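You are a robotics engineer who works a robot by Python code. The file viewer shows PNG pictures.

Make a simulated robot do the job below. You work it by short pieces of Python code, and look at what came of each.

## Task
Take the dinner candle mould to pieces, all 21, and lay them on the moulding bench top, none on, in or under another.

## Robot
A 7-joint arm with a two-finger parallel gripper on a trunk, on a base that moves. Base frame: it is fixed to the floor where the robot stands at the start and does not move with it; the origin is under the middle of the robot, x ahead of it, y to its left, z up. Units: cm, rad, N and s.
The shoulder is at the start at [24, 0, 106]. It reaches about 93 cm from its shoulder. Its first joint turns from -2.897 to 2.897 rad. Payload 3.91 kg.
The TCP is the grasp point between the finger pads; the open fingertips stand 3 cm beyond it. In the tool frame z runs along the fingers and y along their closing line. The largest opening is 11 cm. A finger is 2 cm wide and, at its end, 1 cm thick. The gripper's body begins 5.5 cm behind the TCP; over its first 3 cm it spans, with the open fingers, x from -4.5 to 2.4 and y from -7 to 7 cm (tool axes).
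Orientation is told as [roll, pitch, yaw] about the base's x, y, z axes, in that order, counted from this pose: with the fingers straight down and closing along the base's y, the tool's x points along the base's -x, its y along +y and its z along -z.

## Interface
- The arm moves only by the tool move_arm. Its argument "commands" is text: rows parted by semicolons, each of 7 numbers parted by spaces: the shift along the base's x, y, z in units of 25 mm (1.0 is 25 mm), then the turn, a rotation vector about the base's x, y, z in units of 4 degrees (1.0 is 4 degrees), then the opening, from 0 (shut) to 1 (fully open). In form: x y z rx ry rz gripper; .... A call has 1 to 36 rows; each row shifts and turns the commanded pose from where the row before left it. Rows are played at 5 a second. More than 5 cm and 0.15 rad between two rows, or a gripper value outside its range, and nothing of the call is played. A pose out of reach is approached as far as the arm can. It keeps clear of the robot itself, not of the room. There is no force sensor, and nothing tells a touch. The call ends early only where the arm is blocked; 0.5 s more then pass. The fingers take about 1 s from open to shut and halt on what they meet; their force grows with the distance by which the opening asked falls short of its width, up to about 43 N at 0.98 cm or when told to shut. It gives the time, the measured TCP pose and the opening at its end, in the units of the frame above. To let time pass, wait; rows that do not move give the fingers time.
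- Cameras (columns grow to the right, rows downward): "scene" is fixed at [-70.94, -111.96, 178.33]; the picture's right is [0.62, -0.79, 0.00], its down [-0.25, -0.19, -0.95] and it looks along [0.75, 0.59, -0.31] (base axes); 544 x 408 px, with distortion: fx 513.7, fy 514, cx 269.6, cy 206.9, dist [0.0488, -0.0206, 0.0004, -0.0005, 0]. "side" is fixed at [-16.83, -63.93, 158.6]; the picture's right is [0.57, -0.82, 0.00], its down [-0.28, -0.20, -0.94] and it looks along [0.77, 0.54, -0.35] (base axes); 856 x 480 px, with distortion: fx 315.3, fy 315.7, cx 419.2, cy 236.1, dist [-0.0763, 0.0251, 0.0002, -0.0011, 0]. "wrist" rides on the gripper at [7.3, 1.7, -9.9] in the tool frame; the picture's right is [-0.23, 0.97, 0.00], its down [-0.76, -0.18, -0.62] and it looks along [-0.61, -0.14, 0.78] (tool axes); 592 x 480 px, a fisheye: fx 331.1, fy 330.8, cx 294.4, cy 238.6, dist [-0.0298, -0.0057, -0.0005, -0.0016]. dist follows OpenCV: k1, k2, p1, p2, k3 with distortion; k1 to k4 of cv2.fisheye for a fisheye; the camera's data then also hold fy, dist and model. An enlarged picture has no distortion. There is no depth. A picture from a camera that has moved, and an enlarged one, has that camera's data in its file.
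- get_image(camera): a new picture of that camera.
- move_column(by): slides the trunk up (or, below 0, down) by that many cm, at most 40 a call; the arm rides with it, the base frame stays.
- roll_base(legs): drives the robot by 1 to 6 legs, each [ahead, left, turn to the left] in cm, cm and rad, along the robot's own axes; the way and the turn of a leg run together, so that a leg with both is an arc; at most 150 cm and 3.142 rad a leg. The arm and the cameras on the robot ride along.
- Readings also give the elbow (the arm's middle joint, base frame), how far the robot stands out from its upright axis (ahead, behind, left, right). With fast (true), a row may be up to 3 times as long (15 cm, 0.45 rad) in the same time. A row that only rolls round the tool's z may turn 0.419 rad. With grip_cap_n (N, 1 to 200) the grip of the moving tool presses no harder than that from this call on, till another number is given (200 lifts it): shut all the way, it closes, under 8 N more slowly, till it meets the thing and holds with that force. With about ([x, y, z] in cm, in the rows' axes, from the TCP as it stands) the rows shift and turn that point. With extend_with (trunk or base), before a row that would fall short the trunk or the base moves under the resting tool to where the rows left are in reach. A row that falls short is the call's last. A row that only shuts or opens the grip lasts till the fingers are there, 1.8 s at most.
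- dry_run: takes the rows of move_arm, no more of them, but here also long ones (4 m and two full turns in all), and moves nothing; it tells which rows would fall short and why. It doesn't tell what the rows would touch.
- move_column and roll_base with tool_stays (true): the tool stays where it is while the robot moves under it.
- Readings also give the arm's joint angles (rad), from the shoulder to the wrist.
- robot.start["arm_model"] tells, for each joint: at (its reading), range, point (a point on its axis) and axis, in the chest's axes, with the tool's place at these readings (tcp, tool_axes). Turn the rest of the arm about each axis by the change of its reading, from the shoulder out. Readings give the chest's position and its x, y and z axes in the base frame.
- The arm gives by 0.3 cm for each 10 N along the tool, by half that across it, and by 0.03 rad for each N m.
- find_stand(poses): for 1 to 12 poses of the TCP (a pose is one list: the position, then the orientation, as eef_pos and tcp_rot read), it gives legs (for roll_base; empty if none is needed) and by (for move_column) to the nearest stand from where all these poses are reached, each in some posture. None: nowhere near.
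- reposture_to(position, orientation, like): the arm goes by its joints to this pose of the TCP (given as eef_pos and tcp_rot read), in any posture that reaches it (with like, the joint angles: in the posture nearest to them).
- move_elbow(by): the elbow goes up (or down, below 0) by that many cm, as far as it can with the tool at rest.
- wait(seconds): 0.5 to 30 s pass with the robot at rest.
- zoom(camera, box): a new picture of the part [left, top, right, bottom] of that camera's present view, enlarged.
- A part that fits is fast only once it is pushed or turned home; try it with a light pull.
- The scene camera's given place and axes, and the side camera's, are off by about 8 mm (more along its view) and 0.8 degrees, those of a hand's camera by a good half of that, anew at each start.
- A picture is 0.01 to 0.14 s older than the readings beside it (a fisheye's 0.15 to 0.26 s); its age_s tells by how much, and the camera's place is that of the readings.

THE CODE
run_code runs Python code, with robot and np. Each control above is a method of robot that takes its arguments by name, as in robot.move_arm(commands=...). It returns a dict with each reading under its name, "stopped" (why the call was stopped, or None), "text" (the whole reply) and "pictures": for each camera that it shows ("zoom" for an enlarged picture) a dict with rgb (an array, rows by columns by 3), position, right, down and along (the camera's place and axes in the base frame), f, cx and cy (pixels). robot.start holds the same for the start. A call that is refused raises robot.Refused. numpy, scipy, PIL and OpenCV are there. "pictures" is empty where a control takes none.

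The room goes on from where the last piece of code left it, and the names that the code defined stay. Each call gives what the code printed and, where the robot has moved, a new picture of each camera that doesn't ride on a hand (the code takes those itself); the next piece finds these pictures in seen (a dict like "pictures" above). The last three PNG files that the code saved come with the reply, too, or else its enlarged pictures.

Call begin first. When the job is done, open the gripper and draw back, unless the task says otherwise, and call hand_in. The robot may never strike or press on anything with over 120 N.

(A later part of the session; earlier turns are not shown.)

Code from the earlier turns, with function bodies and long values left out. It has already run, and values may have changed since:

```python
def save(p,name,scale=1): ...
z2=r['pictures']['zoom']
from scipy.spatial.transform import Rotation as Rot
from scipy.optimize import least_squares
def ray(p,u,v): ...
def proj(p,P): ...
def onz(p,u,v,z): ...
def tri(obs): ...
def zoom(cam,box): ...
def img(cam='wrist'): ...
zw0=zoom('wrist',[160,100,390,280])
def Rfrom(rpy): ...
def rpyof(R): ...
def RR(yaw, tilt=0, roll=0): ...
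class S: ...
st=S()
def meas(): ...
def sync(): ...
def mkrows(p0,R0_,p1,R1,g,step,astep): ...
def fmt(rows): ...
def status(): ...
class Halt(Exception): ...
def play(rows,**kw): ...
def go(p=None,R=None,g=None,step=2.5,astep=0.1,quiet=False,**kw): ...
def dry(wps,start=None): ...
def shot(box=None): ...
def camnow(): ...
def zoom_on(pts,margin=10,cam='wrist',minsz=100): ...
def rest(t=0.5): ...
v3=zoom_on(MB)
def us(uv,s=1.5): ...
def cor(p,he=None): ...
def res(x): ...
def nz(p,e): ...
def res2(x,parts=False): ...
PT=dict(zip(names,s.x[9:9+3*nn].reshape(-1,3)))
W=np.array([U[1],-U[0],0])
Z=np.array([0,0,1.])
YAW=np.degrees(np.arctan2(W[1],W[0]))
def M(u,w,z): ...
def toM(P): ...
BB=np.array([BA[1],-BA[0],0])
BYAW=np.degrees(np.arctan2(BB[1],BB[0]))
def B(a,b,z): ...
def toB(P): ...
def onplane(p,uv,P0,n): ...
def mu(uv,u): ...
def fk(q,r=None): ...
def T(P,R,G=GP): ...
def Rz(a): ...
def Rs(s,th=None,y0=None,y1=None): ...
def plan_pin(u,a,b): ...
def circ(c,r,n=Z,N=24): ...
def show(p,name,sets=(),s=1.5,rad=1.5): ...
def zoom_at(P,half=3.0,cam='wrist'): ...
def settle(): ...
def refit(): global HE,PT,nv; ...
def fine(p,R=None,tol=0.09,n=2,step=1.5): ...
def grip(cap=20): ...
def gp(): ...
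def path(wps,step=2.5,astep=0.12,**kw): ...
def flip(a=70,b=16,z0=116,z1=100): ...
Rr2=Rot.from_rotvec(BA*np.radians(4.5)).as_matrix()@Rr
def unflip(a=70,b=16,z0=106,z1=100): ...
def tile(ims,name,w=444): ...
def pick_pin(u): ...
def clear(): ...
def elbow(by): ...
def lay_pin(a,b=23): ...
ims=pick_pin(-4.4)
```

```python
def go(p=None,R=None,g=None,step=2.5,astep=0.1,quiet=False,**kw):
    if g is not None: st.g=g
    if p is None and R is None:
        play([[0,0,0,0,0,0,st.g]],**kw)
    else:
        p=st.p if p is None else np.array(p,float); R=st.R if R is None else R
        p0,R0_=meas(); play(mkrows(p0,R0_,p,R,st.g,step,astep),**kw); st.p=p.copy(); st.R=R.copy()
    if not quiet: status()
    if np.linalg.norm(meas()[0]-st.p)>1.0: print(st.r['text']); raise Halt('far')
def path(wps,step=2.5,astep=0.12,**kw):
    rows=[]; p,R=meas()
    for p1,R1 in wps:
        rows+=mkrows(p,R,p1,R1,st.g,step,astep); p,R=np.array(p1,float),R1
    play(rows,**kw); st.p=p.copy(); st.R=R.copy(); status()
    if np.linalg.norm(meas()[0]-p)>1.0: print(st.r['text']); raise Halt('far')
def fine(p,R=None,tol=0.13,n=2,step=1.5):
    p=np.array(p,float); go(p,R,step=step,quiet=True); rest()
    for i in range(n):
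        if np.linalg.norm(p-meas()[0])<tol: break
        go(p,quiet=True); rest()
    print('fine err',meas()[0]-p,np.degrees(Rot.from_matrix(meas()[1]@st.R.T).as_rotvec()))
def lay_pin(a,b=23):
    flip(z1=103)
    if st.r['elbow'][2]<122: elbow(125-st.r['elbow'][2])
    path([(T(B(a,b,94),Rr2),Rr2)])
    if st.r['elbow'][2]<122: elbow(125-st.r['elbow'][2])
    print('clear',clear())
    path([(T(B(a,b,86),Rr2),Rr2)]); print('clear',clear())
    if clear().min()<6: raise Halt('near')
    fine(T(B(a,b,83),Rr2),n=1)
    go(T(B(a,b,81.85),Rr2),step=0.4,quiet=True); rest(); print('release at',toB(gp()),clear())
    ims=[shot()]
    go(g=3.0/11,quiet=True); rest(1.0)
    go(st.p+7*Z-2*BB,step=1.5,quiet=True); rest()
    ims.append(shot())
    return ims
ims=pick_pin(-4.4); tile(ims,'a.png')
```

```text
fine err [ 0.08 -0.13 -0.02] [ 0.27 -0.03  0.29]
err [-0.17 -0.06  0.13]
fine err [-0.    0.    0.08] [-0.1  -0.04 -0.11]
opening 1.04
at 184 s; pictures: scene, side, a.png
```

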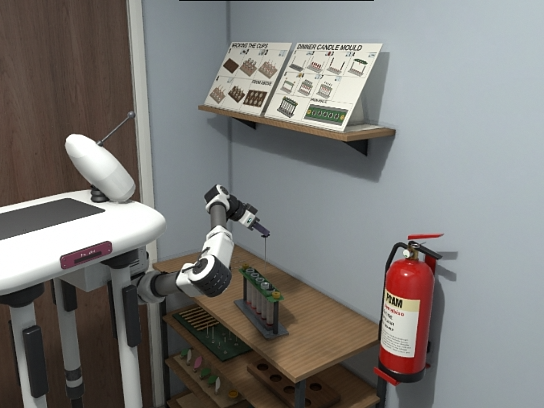

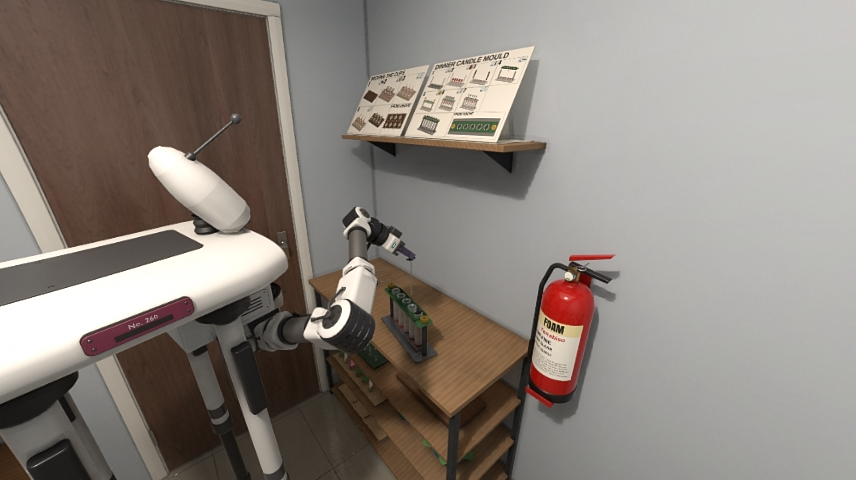

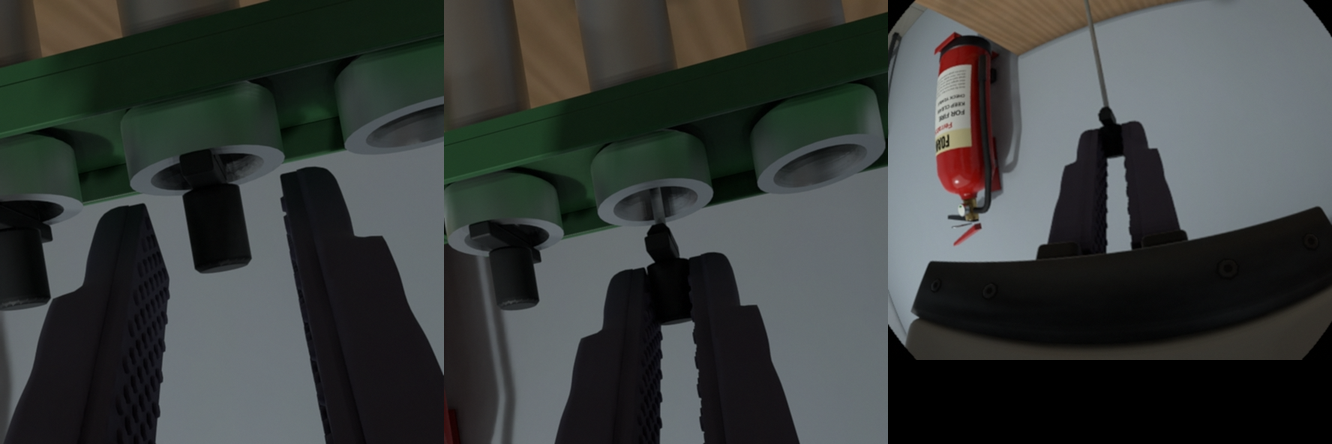

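```python
ims=lay_pin(70); go(st.p+10*Z,quiet=True); unflip(z0=108,z1=103)
ims+=pick_pin(-8.8); tile(ims,'a.png')
```

```text
tcp [ 73.65  30.41 104.92] err [0.02 0.05 0.12] rot err [ 0.11 -0.26 -0.34] open 1.04 q [ 0.43  1.75 -1.33  1.72 -2.07  1.75  1.47] elb [ 49.37   0.69 112.9 ] chest z 105.4 stopped None
elbow [44.94, 1.55, 124.1] None tcp shift [-0.03  0.07  0.09]
tcp [80.54 28.19 95.89] err [ 0.02 -0.29 -0.02] rot err [-0.07 -0.07 -0.06] open 1.06 q [ 0.41  1.82 -1.66  1.52 -1.93  1.39  1.44] elb [ 49.52   1.11 113.99] chest z 105.65 stopped None
elbow [46.67, 5.51, 123.44] None tcp shift [-0.01 -0.   -0.01]
clear [23.37 21.37 18.79 16.8  15.61]
tcp [80.46 28.51 87.84] err [-0.06  0.03 -0.07] rot err [-0.02 -0.08  0.32] open 1.06 q [ 0.34  1.92 -1.98  1.54 -1.86  1.13  1.59] elb [ 49.32   3.4  116.43] chest z 105.6 stopped None
clear [15.38 13.38 10.45  9.54 13.84]
fine err [-0.    0.02 -0.05] [ 0.01  0.03 -0.14]
release at [69.83 23.13 82.03] [13.2  11.2   7.6   6.81 13.7 ]
tcp [ 73.4   30.76 109.54] err [-0.06  0.02  0.03] rot err [-0.43 -0.13  0.16] open 2.95 q [ 0.37  2.03 -1.53  1.69 -1.97  1.71 -1.44] elb [ 47.27   3.56 121.5 ] chest z 105.56 stopped None
fine err [ 0.05 -0.04 -0.09] [ 0.08  0.   -0.11]
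err [-0.1  -0.02  0.12]
fine err [-0.06 -0.12  0.19] [0.11 0.05 0.01]
opening 1.05
at 230 s; pictures: scene, side, a.png
```

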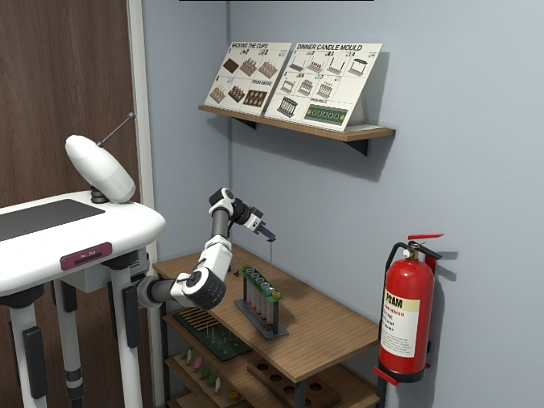

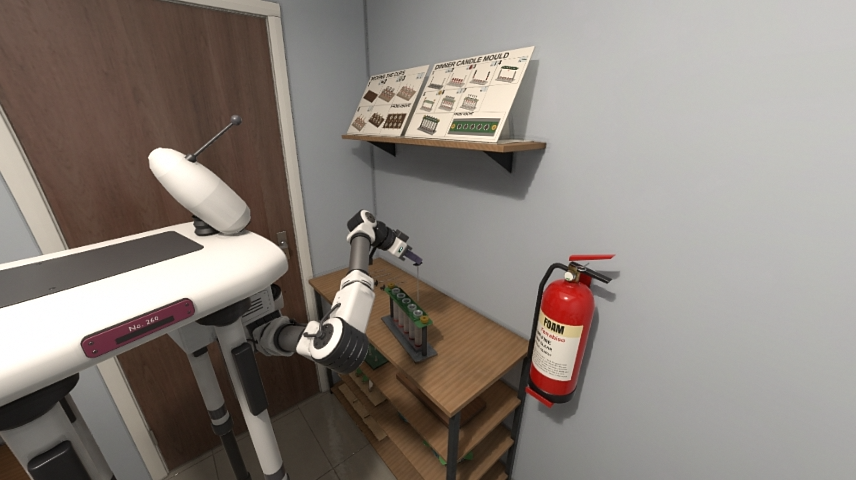

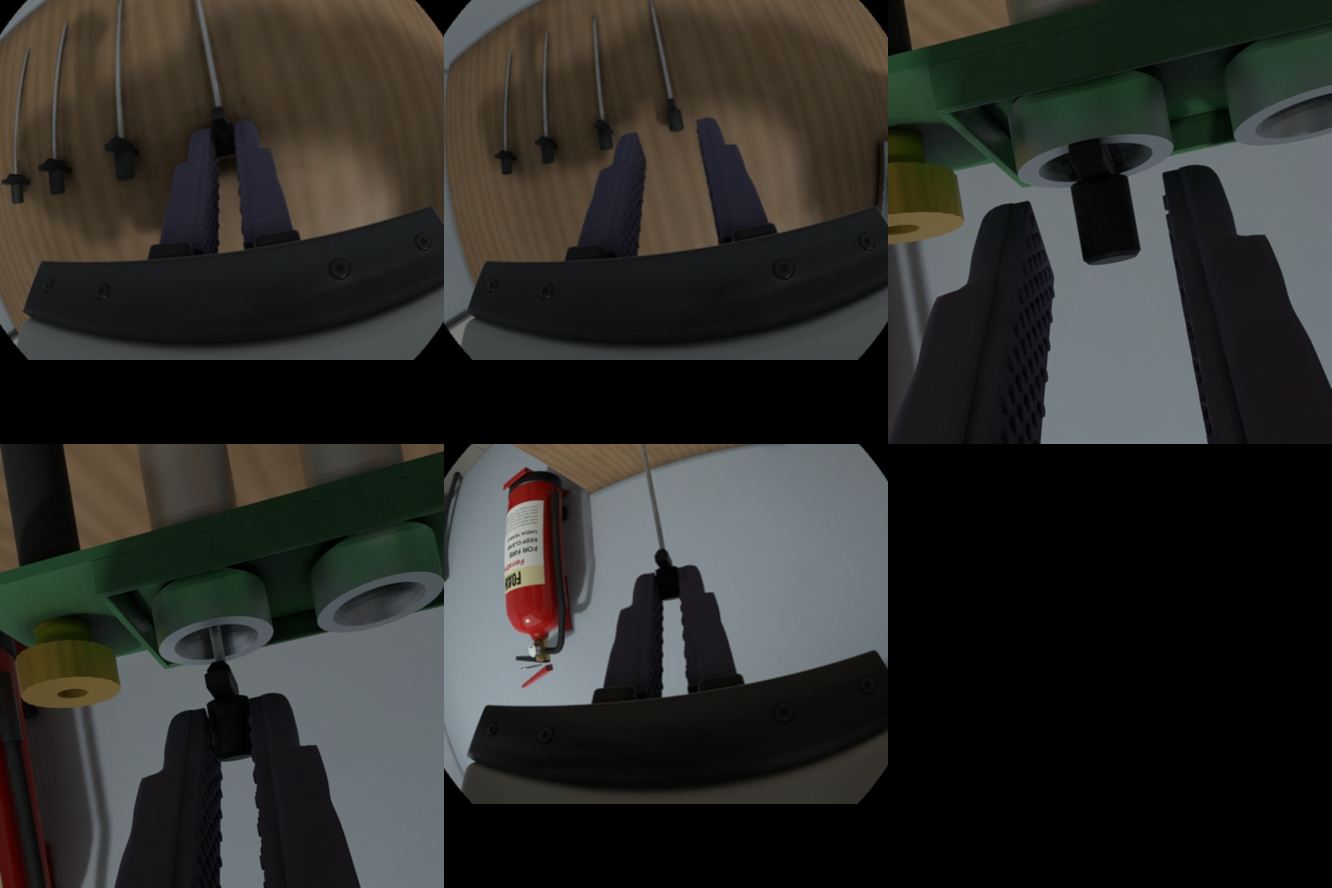

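```python
def clear():
    P=fk(st.r['joint angles'])[0]; out=[]
    for i,j,rad in [(2,3,6),(3,3,8),(3,4,6.5),(4,5,5),(5,6,6)]:
        pts=np.array([toM(P[i]+(P[j]-P[i])*t) for t in np.linspace(0,1,12)])
        d=np.maximum(np.abs(pts-[0,0,88.3])-[15.2,3,8.3],0); out.append(np.linalg.norm(d,axis=1).min()-rad)
    return np.array(out)
ims=lay_pin(64); tile(ims,'a.png',592)
```

```text
tcp [ 73.8   30.55 104.9 ] err [0.17 0.19 0.1 ] rot err [0.02 0.06 0.26] open 1.05 q [ 0.42  1.73 -1.33  1.72 -2.08  1.75  1.46] elb [ 49.75   0.36 112.48] chest z 105.85 stopped None
elbow [45.71, 1.46, 124.15] None tcp shift [0.19 0.19 0.07]
tcp [78.82 22.66 95.92] err [-0.13 -0.03  0.01] rot err [ 0.1  -0.35  0.22] open 1.05 q [ 0.58  1.82 -1.62  1.67 -1.95  1.37  1.43] elb [ 46.89  -4.65 114.66] chest z 105.99 stopped None
elbow [44.79, 0.19, 124.59] None tcp shift [-0.17 -0.07  0.04]
clear [25.08 23.15 20.31 15.51 11.17]
tcp [78.93 22.78 87.86] err [-0.02  0.09 -0.05] rot err [ 0.11  0.06 -0.19] open 1.05 q [ 0.51  1.91 -1.94  1.68 -1.92  1.11  1.59] elb [ 47.5   -1.98 116.86] chest z 106.05 stopped None
clear [16.74 14.74 11.64  8.25  7.97]
fine err [ 0.2  -0.05 -0.12] [-0.1   0.54  0.32]
release at [63.97 22.79 82.09] [14.52 12.52  8.8   5.54  7.82]
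at 252 s; pictures: scene, side, a.png
```

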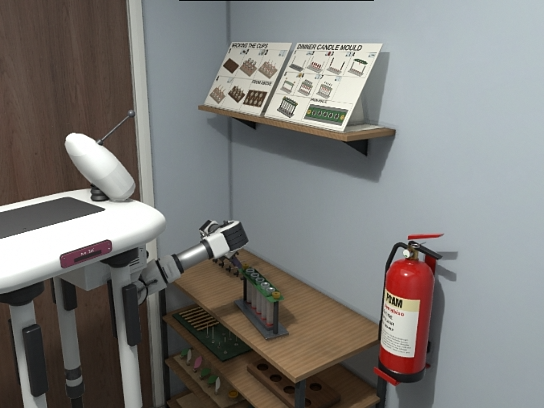

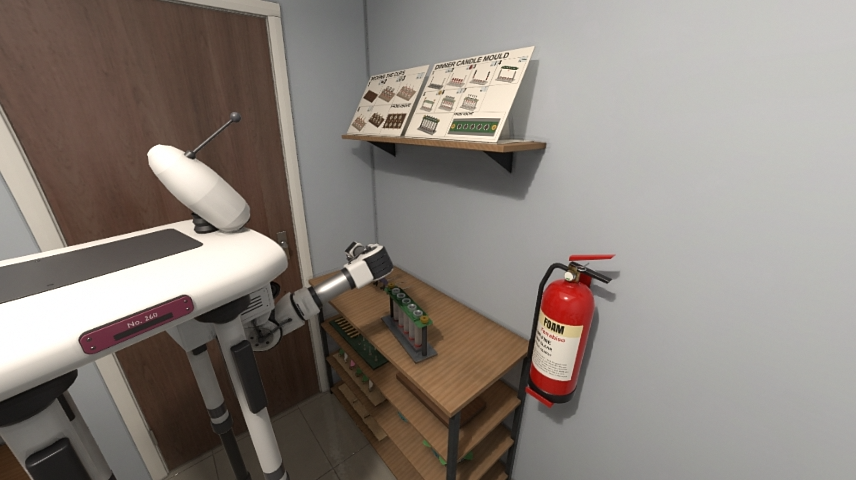

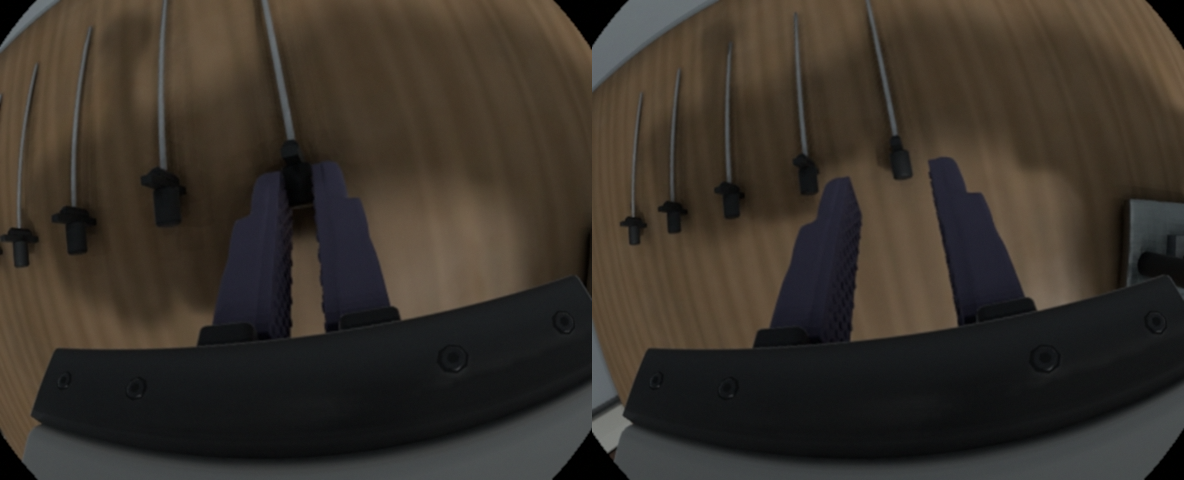

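```python
TIP=np.array([0,0,3.0])
Rv=RR(YAW-90,0)
go(st.p+14*Z,quiet=True)
path([(T(B(60,16,106),RR(BYAW-180,-15),TIP),RR(BYAW-180,-15)),(T(M(8.8,0,104),Rv,TIP),Rv)],step=3)
go(g=4.6/11,quiet=True)
fine(T(M(8.8,0,97.5),Rv,TIP))
z=zoom_at(M(8.8,0,96),5)
def box(u0,u1,w0,w1,z,n=12):
    t=np.linspace(0,1,n); return [M(u0+(u1-u0)*s,w,z) for s in t for w in(w0,w1)]+[M(u,w0+(w1-w0)*s,z) for s in t for u in(u0,u1)]
show(z,'a.png',[(circ(M(u,0,96.1),1.6),'red') for u in (4.4,8.8)]+[(circ(M(13.2,0,96.55),1.4),'cyan'),(box(-11,11,-2.76,2.76,95.42,30),'yellow')])
status()
```

```text
tcp [ 65.74   4.94 106.98] err [ 0.16 -0.11 -0.02] rot err [ 0.01 -0.38  0.2 ] open 2.97 q [ 1.    1.85 -1.27  1.63 -1.26  1.83 -0.41] elb [ 37.4  -15.43 117.03] chest z 105.88 stopped None
fine err [-0.09 -0.05  0.  ] [ 0.05  0.23 -0.38]
tcp [ 65.49   5.   100.5 ] err [-0.09 -0.05  0.  ] rot err [ 0.05  0.23 -0.38] open 4.55 q [ 1.02  1.77 -1.36  1.72 -1.33  1.75 -0.37] elb [ 37.26 -16.36 113.99] chest z 105.87 stopped None
at 261 s; pictures: scene, side, a.png
```

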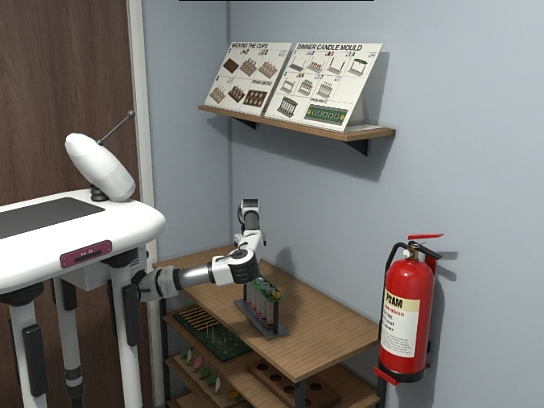

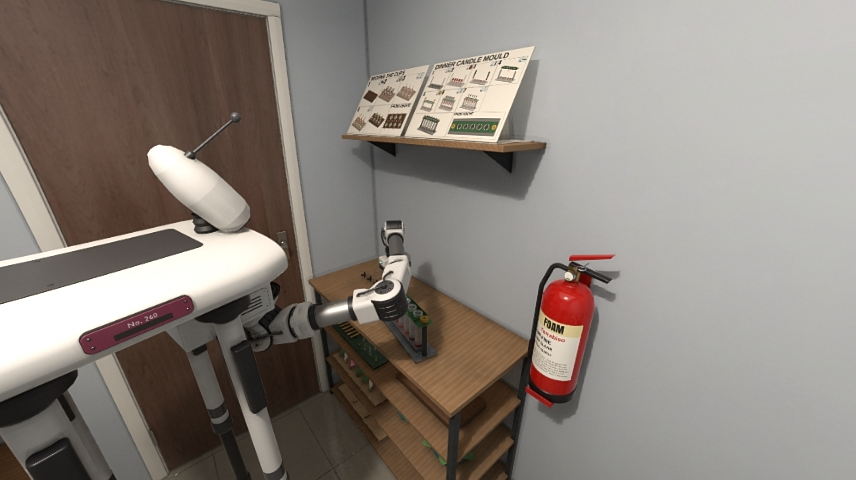

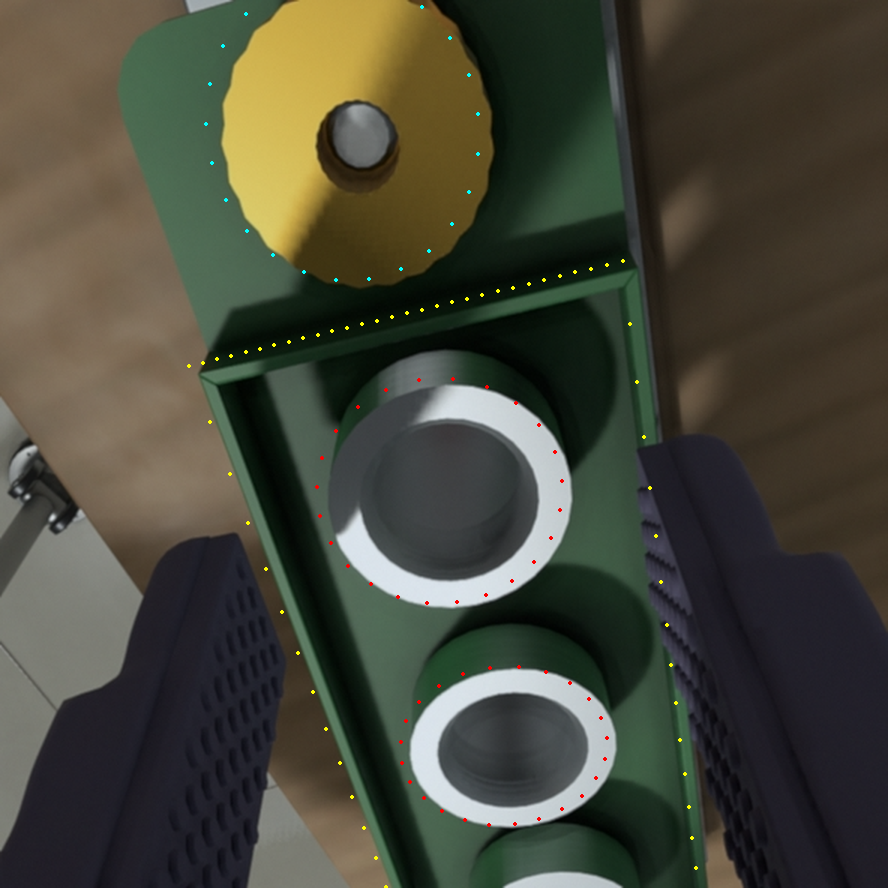

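```python
k=M(8.8,0.1,95.55)
go(T(k+0.6*Z,Rv,TIP),step=0.7,quiet=True); rest()
fine(T(k,Rv,TIP),step=0.4,tol=0.1)
ims=[zoom_at(M(8.8,0,96),5)]
grip(25); status()
ims.append(zoom_at(M(8.8,0,96),5))
go(st.p+1.2*Z,step=0.3); rest()
ims.append(zoom_at(M(8.8,0,96),5))
tile(ims,'a.png',500)
z=zoom_at(M(8.8,0,88),12,'scene'); save(z,'b.png',2)
```

```text
fine err [-0.17  0.03  0.12] [-0.24  0.43  0.2 ]
opening 3.12
tcp [65.53  4.99 98.48] err [-0.14 -0.02 -0.07] rot err [-0.31  0.41 -0.15] open 3.12 q [ 1.02  1.75 -1.38  1.74 -1.36  1.73 -0.37] elb [ 37.23 -16.36 113.27] chest z 105.87 stopped None
tcp [65.78  5.04 99.77] err [0.11 0.03 0.02] rot err [ 0.23  0.34 -0.2 ] open 3.12 q [ 1.02  1.76 -1.37  1.72 -1.34  1.74 -0.38] elb [ 37.33 -16.39 113.56] chest z 105.88 stopped None
at 269 s; pictures: scene, side, a.png, b.png
```

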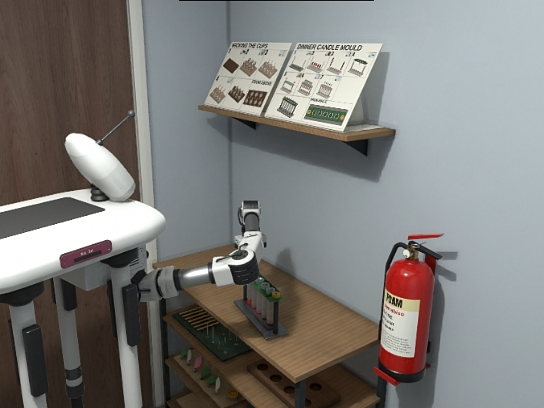

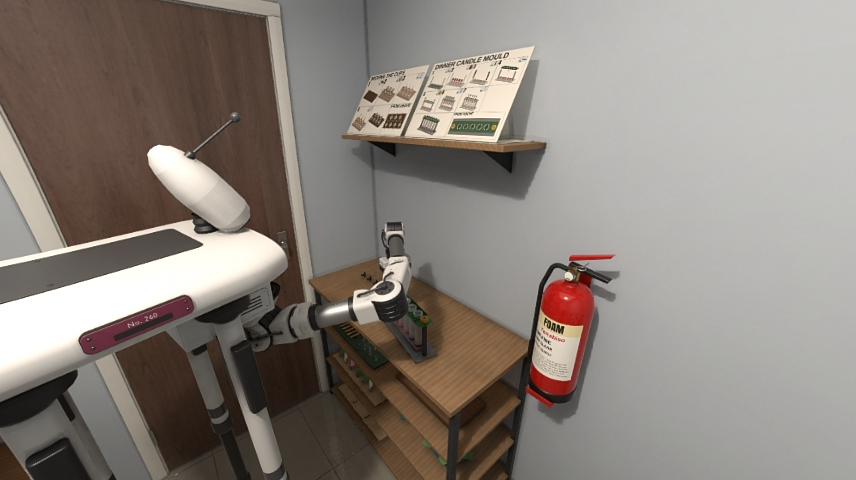

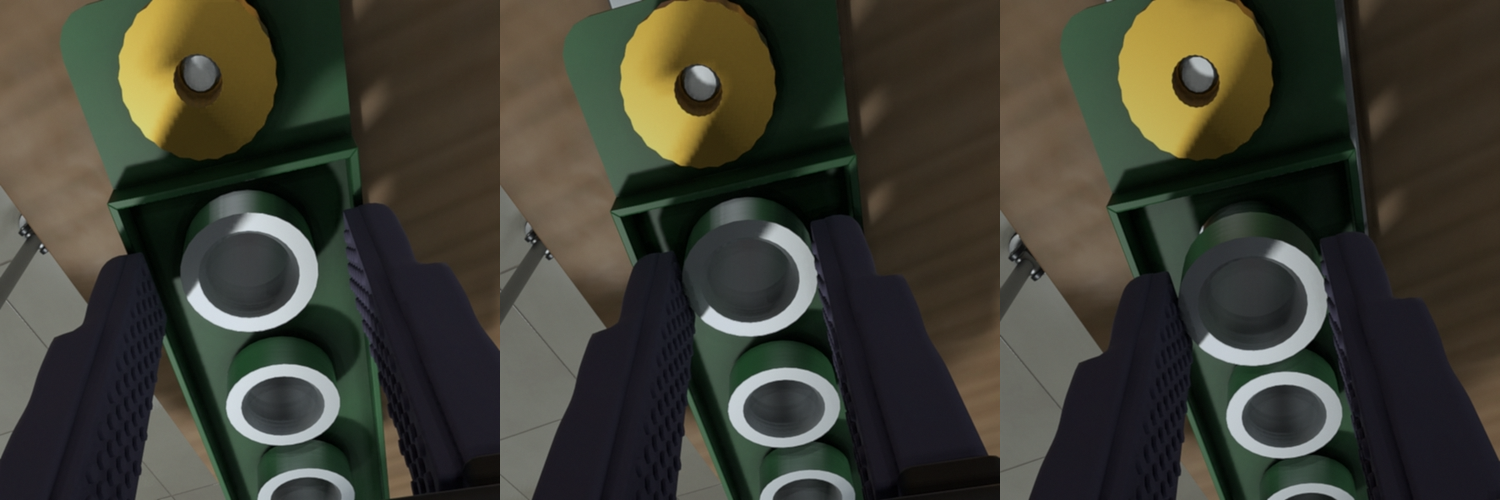

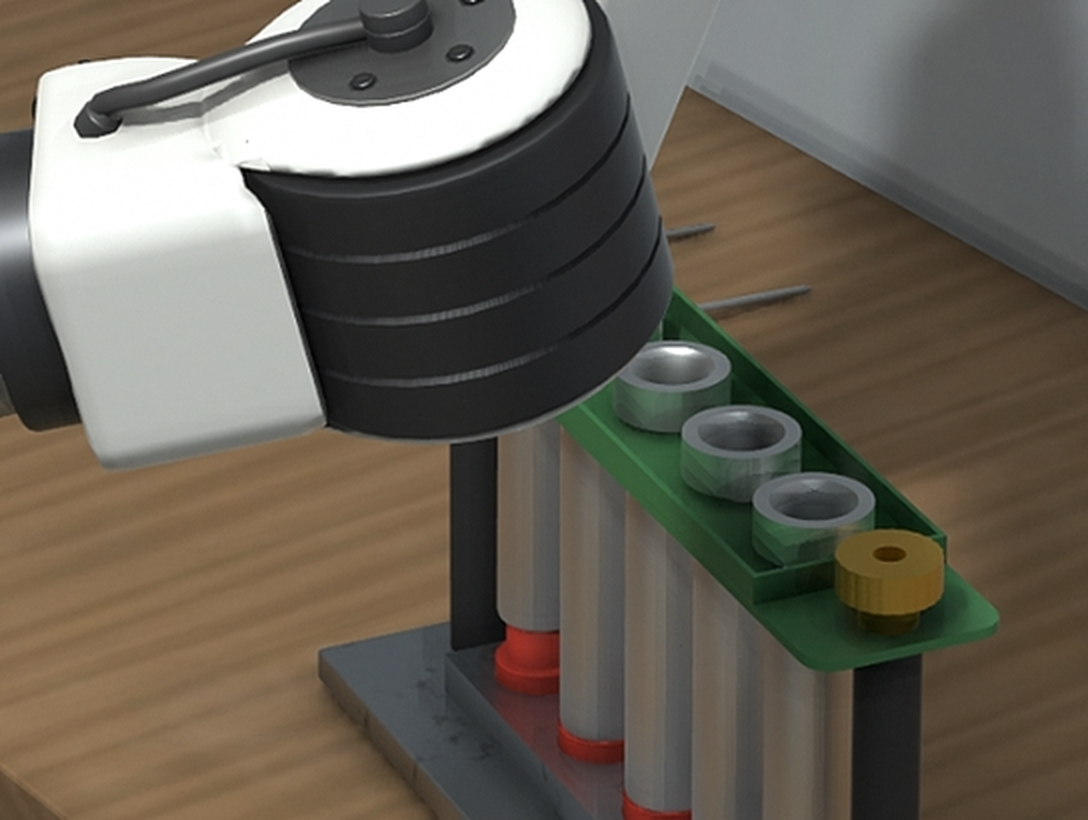

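```python
def rel(d,step=1.0,**kw):
    d=np.array(d,float); play(mkrows(np.zeros(3),st.R,d,st.R,st.g,step,0.1),**kw); st.p=st.p+d
def tip(): p,R=meas(); return p+R@TIP
go(st.p+6*Z,step=0.8); go(st.p+9.5*Z,step=0.8); rest()
t=tip(); print(toM(t))
z=zoom_at(t-7*Z,6); show(z,'a.png',[(circ(t+0.55*Z,1.6),'red'),(circ(t-12.5*Z,1.3),'yellow')])
z=zoom_at(t-9*Z,12,'scene'); save(z,'b.png',2)
z=zoom_at(t-9*Z,12,'side'); save(z,'c.png',1)
```

```text
tcp [ 65.72   4.98 105.88] err [ 0.05 -0.03  0.13] rot err [ 0.11 -0.31  0.2 ] open 3.12 q [ 1.01  1.84 -1.29  1.65 -1.27  1.81 -0.41] elb [ 37.18 -15.39 116.35] chest z 105.88 stopped None
tcp [ 65.74   4.97 115.19] err [ 0.07 -0.04 -0.06] rot err [-0.31 -0.11  0.2 ] open 3.12 q [ 0.95  1.98 -1.21  1.46 -1.18  1.95 -0.46] elb [ 37.75 -12.55 121.24] chest z 105.87 stopped None
[  8.78   0.2  112.16]
at 275 s; pictures: scene, side, a.png, b.png, c.png
```

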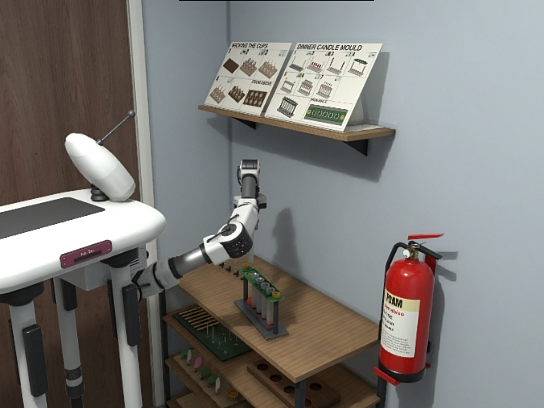

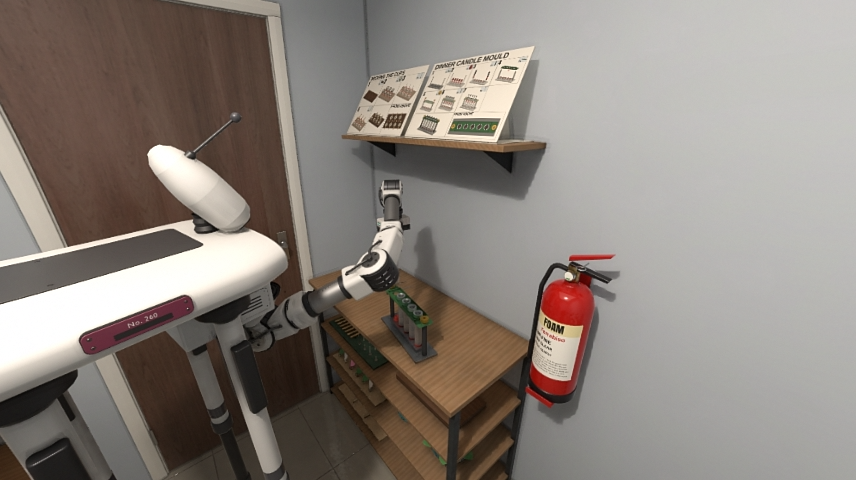

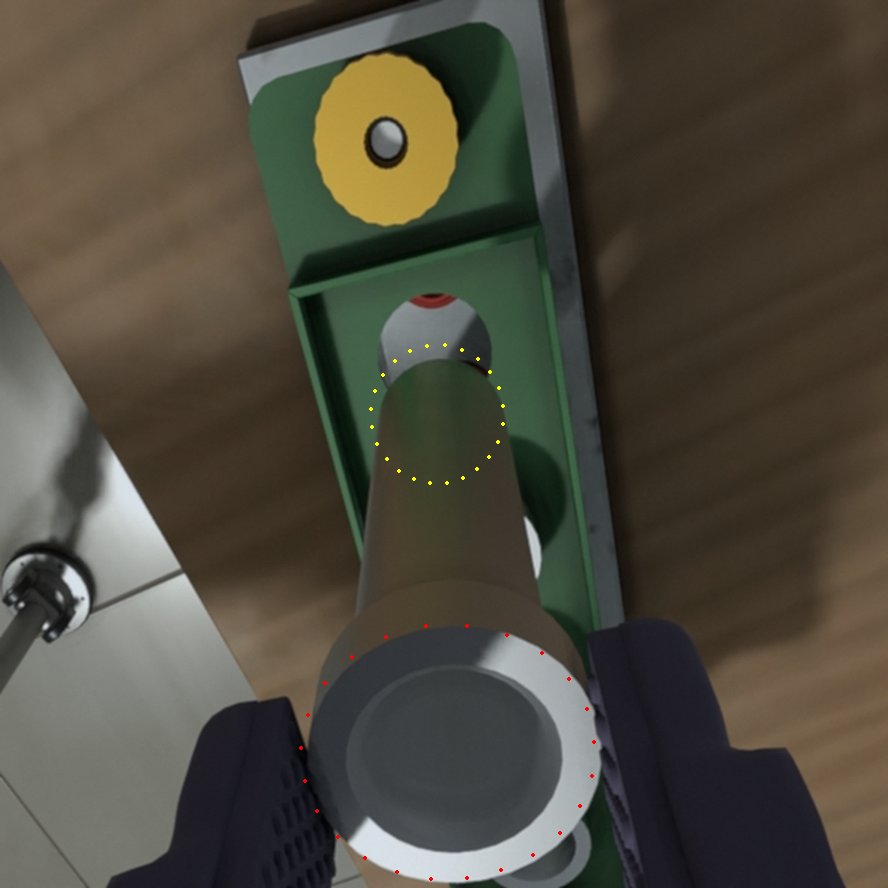

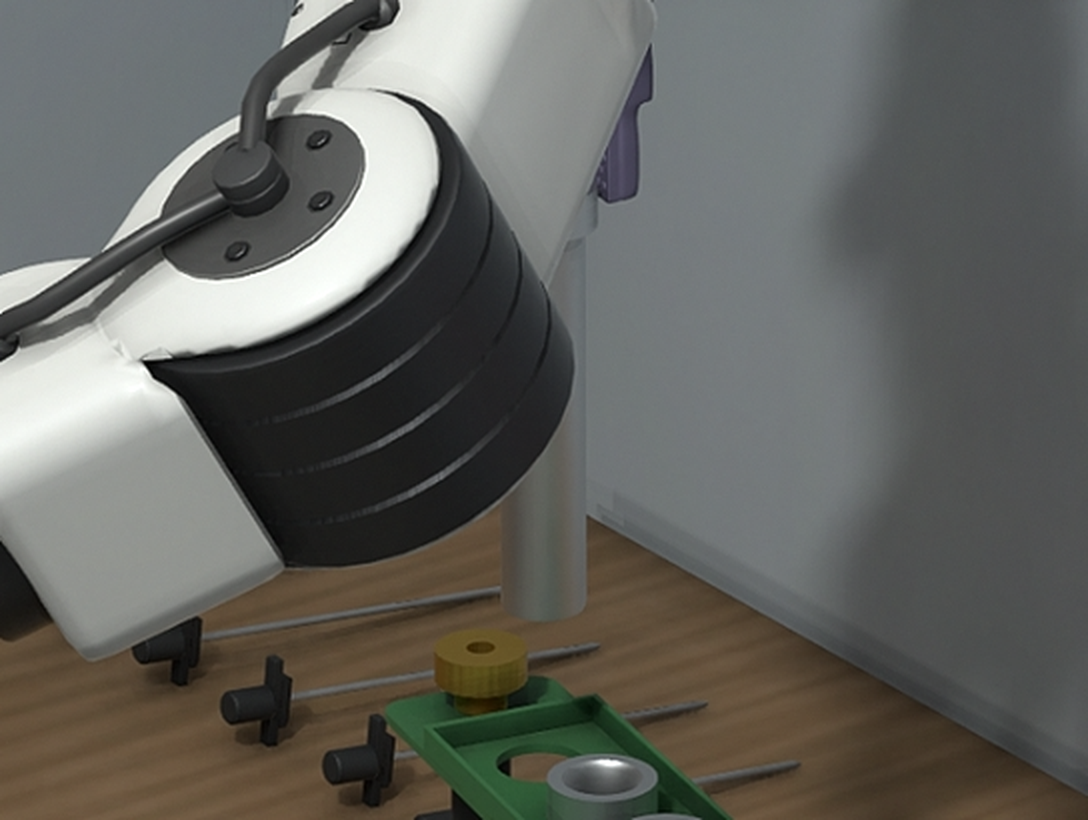

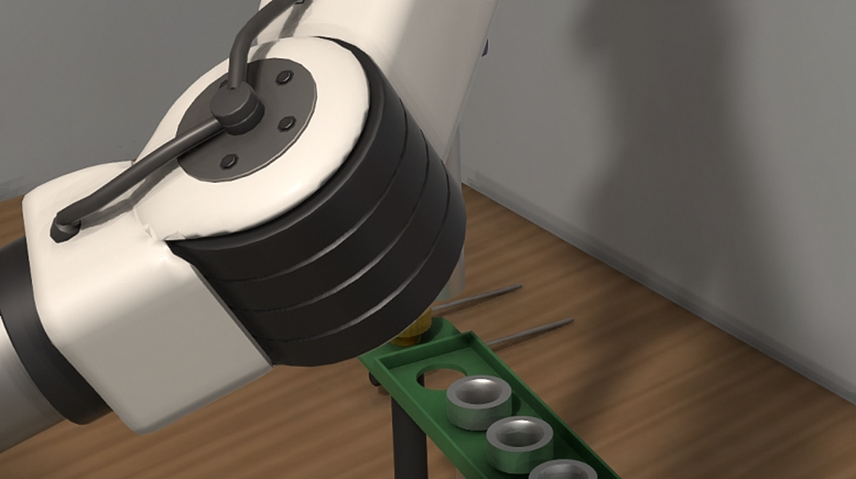

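```python
zs=zoom_at(t-9*Z,12,'scene')
# calibrate scene cam on known points
def camfix(p,e):
    q=dict(p); D=Rot.from_rotvec(e[3:]).as_matrix(); q['position']=np.array(p['position'])+e[:3]
    for k in('right','down','along'): q[k]=D@np.array(p[k])
    return q
SO=[(z2,(346,176),PT['nA']),(z2,(206,45),PT['nB']),(z2,(300,381),PT['FA']),(z2,(152,210),PT['FB']),(z2,(227,47),PT['p5']),(z2,(320,134),PT['p1']),(zs,us((480,647),2),PT['nB']),(zs,us((597,696),2),PT['tBB'])]
f=lambda e: np.concatenate([(proj(camfix(p,e),P)[0]-uv)/1.5 for p,uv,P in SO]+[e[:3]/0.8,e[3:]/0.014])
s=least_squares(f,np.zeros(6)); SE=s.x; print(s.fun, SE[:3],np.degrees(SE[3:]))
q=camfix(zs,SE); n=np.array(zs['along'])*[1,1,0]
print('tube bottom centre',toM(onplane(q,us((544,607),2),t,n)),'front edge',toM(onplane(q,us((544,621),2),t-1.25*n/np.linalg.norm(n),n)),'tip',toM(t))
print(toM(onplane(cor(v3),us((346,484)),M(0,-1.25,0),W)),toM(onplane(cor(v3),us((346,476)),M(0,-1.3,0),W)))
print(toM(onplane(cor(zw0),us((468,374)),M(0,-1.25,0),W)))
q=camfix(z2,SE); print('base bottom corner',toM(onplane(q,(300,391),PT['FA'],n)),toM(onplane(q,(300,381),PT['FA'],n)))
```

```text
[-0.17 -0.01 -0.14 -0.17 -0.29 -2.57  0.09  0.02 -0.25  1.06  0.33  1.25  0.37  0.83 -0.07 -0.48  1.76  1.61 -0.33  0.18 -0.78  0.14] [ 1.41  1.29 -0.26] [ 0.15 -0.63  0.11]
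tube bottom centre [ 8.82  0.14 99.63] front edge [ 7.67 -0.37 99.74] tip [  8.78   0.2  112.16]
[ 0.17 -1.25 83.44] [ 0.25 -1.3  82.72]
[-0.23 -1.25 83.58]
base bottom corner [-14.75  -4.47  80.33] [-14.74  -4.47  81.19]
at 275 s; pictures: 348_zoom.png
```

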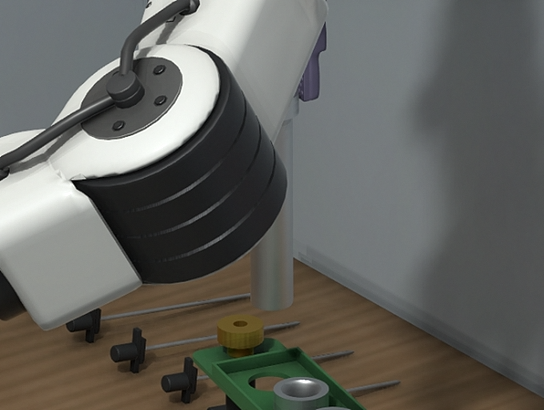

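```python
SA,SB=66,14
go(T(B(SA,SB,112),Rv,TIP),step=2)
go(T(B(SA,SB,96),Rv,TIP),step=2); print(clear())
fine(T(B(SA,SB,93.2),Rv,TIP),step=0.7)
t=tip(); print(toB(t),clear())
z=zoom_at(t-9*Z,5); show(z,'a.png',[(circ(B(SA,SB,80.2),1.25),'yellow')])
z=zoom_at(t-9*Z,12,'scene'); save(z,'b.png',2)
```

```text
tcp [ 72.01  26.53 115.11] err [-0.1  -0.09  0.11] rot err [ 0.08  0.03 -0.03] open 3.12 q [ 0.36  2.03 -1.4   1.1  -1.22  1.92 -0.28] elb [ 47.19   4.07 122.1 ] chest z 105.87 stopped None
tcp [71.98 26.67 98.97] err [-0.13  0.05 -0.03] rot err [ 0.08  0.03 -0.03] open 3.12 q [ 0.47  1.82 -1.51  1.41 -1.33  1.67 -0.16] elb [ 48.51  -0.62 115.12] chest z 105.87 stopped None
[14.8  12.8  14.14 15.84 16.41]
fine err [0.03 0.04 0.03] [ 0.08  0.03 -0.03]
[66.05 14.02 93.23] [13.56 11.56 12.53 14.05 14.65]
at 283 s; pictures: scene, side, a.png, b.png
```

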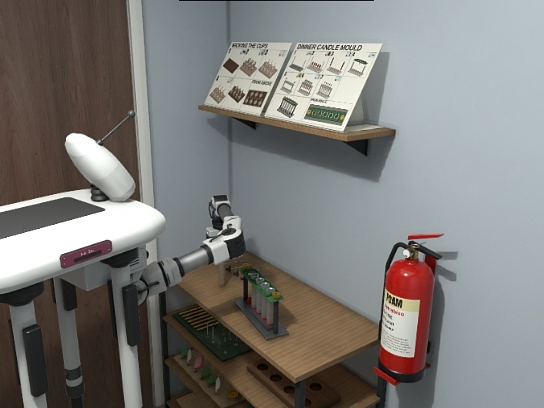

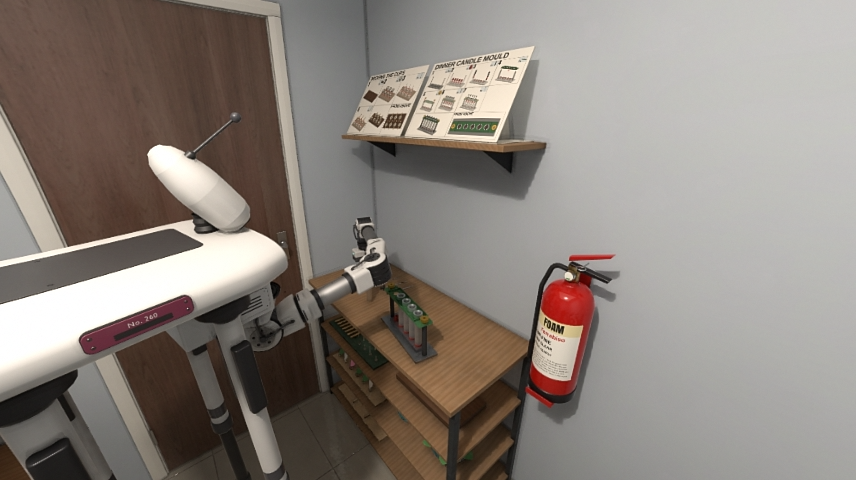

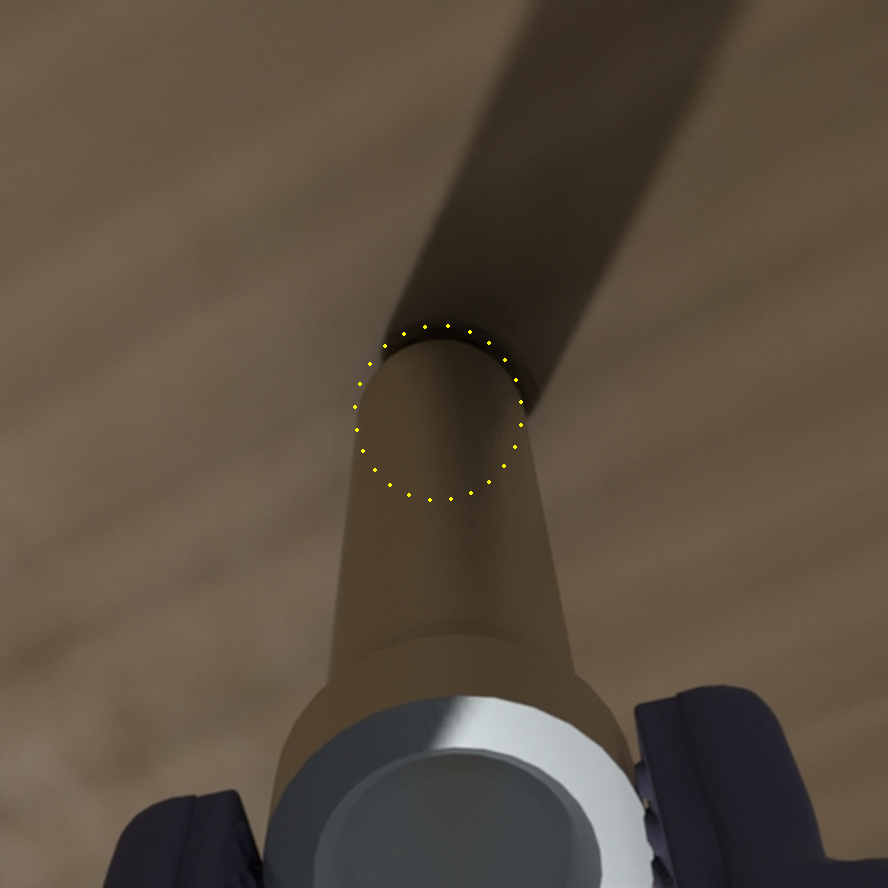

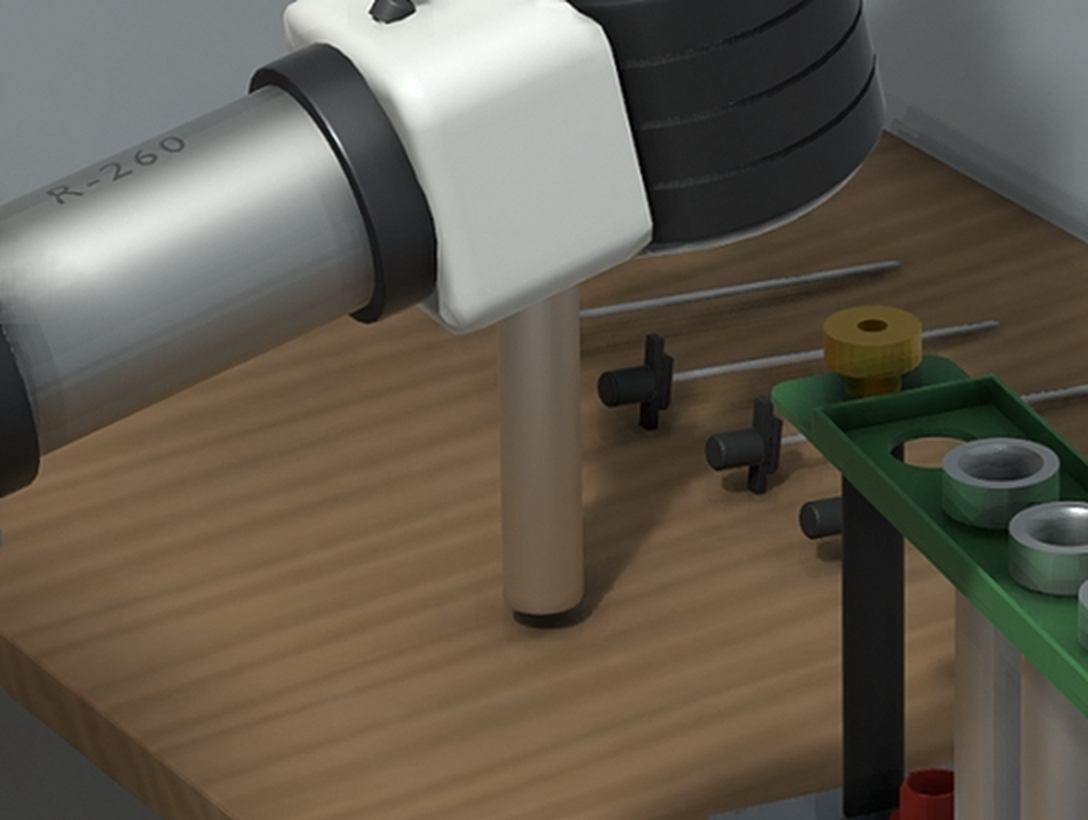

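```python
rel([0,0,-0.7],step=0.25); rest(); t=tip(); print(toB(t))
ims=[zoom_at(t-9*Z,12,'scene')]
go(g=5.0/11,quiet=True); rest(0.8)
ims.append(zoom_at(t-3*Z,5))
rel([0,0,5],step=1.0); rest()
z=zoom_at(t-3*Z,5); ims.append(z); ims.append(zoom_at(t-9*Z,12,'scene'))
tile(ims,'b.png',544); show(z,'a.png',[(circ(B(SA,SB,93.1),1.6),'red'),(circ(B(SA,SB,80.1),1.25),'yellow')])
```

```text
[66.18 14.07 92.58]
at 288 s; pictures: scene, side, b.png, a.png
```

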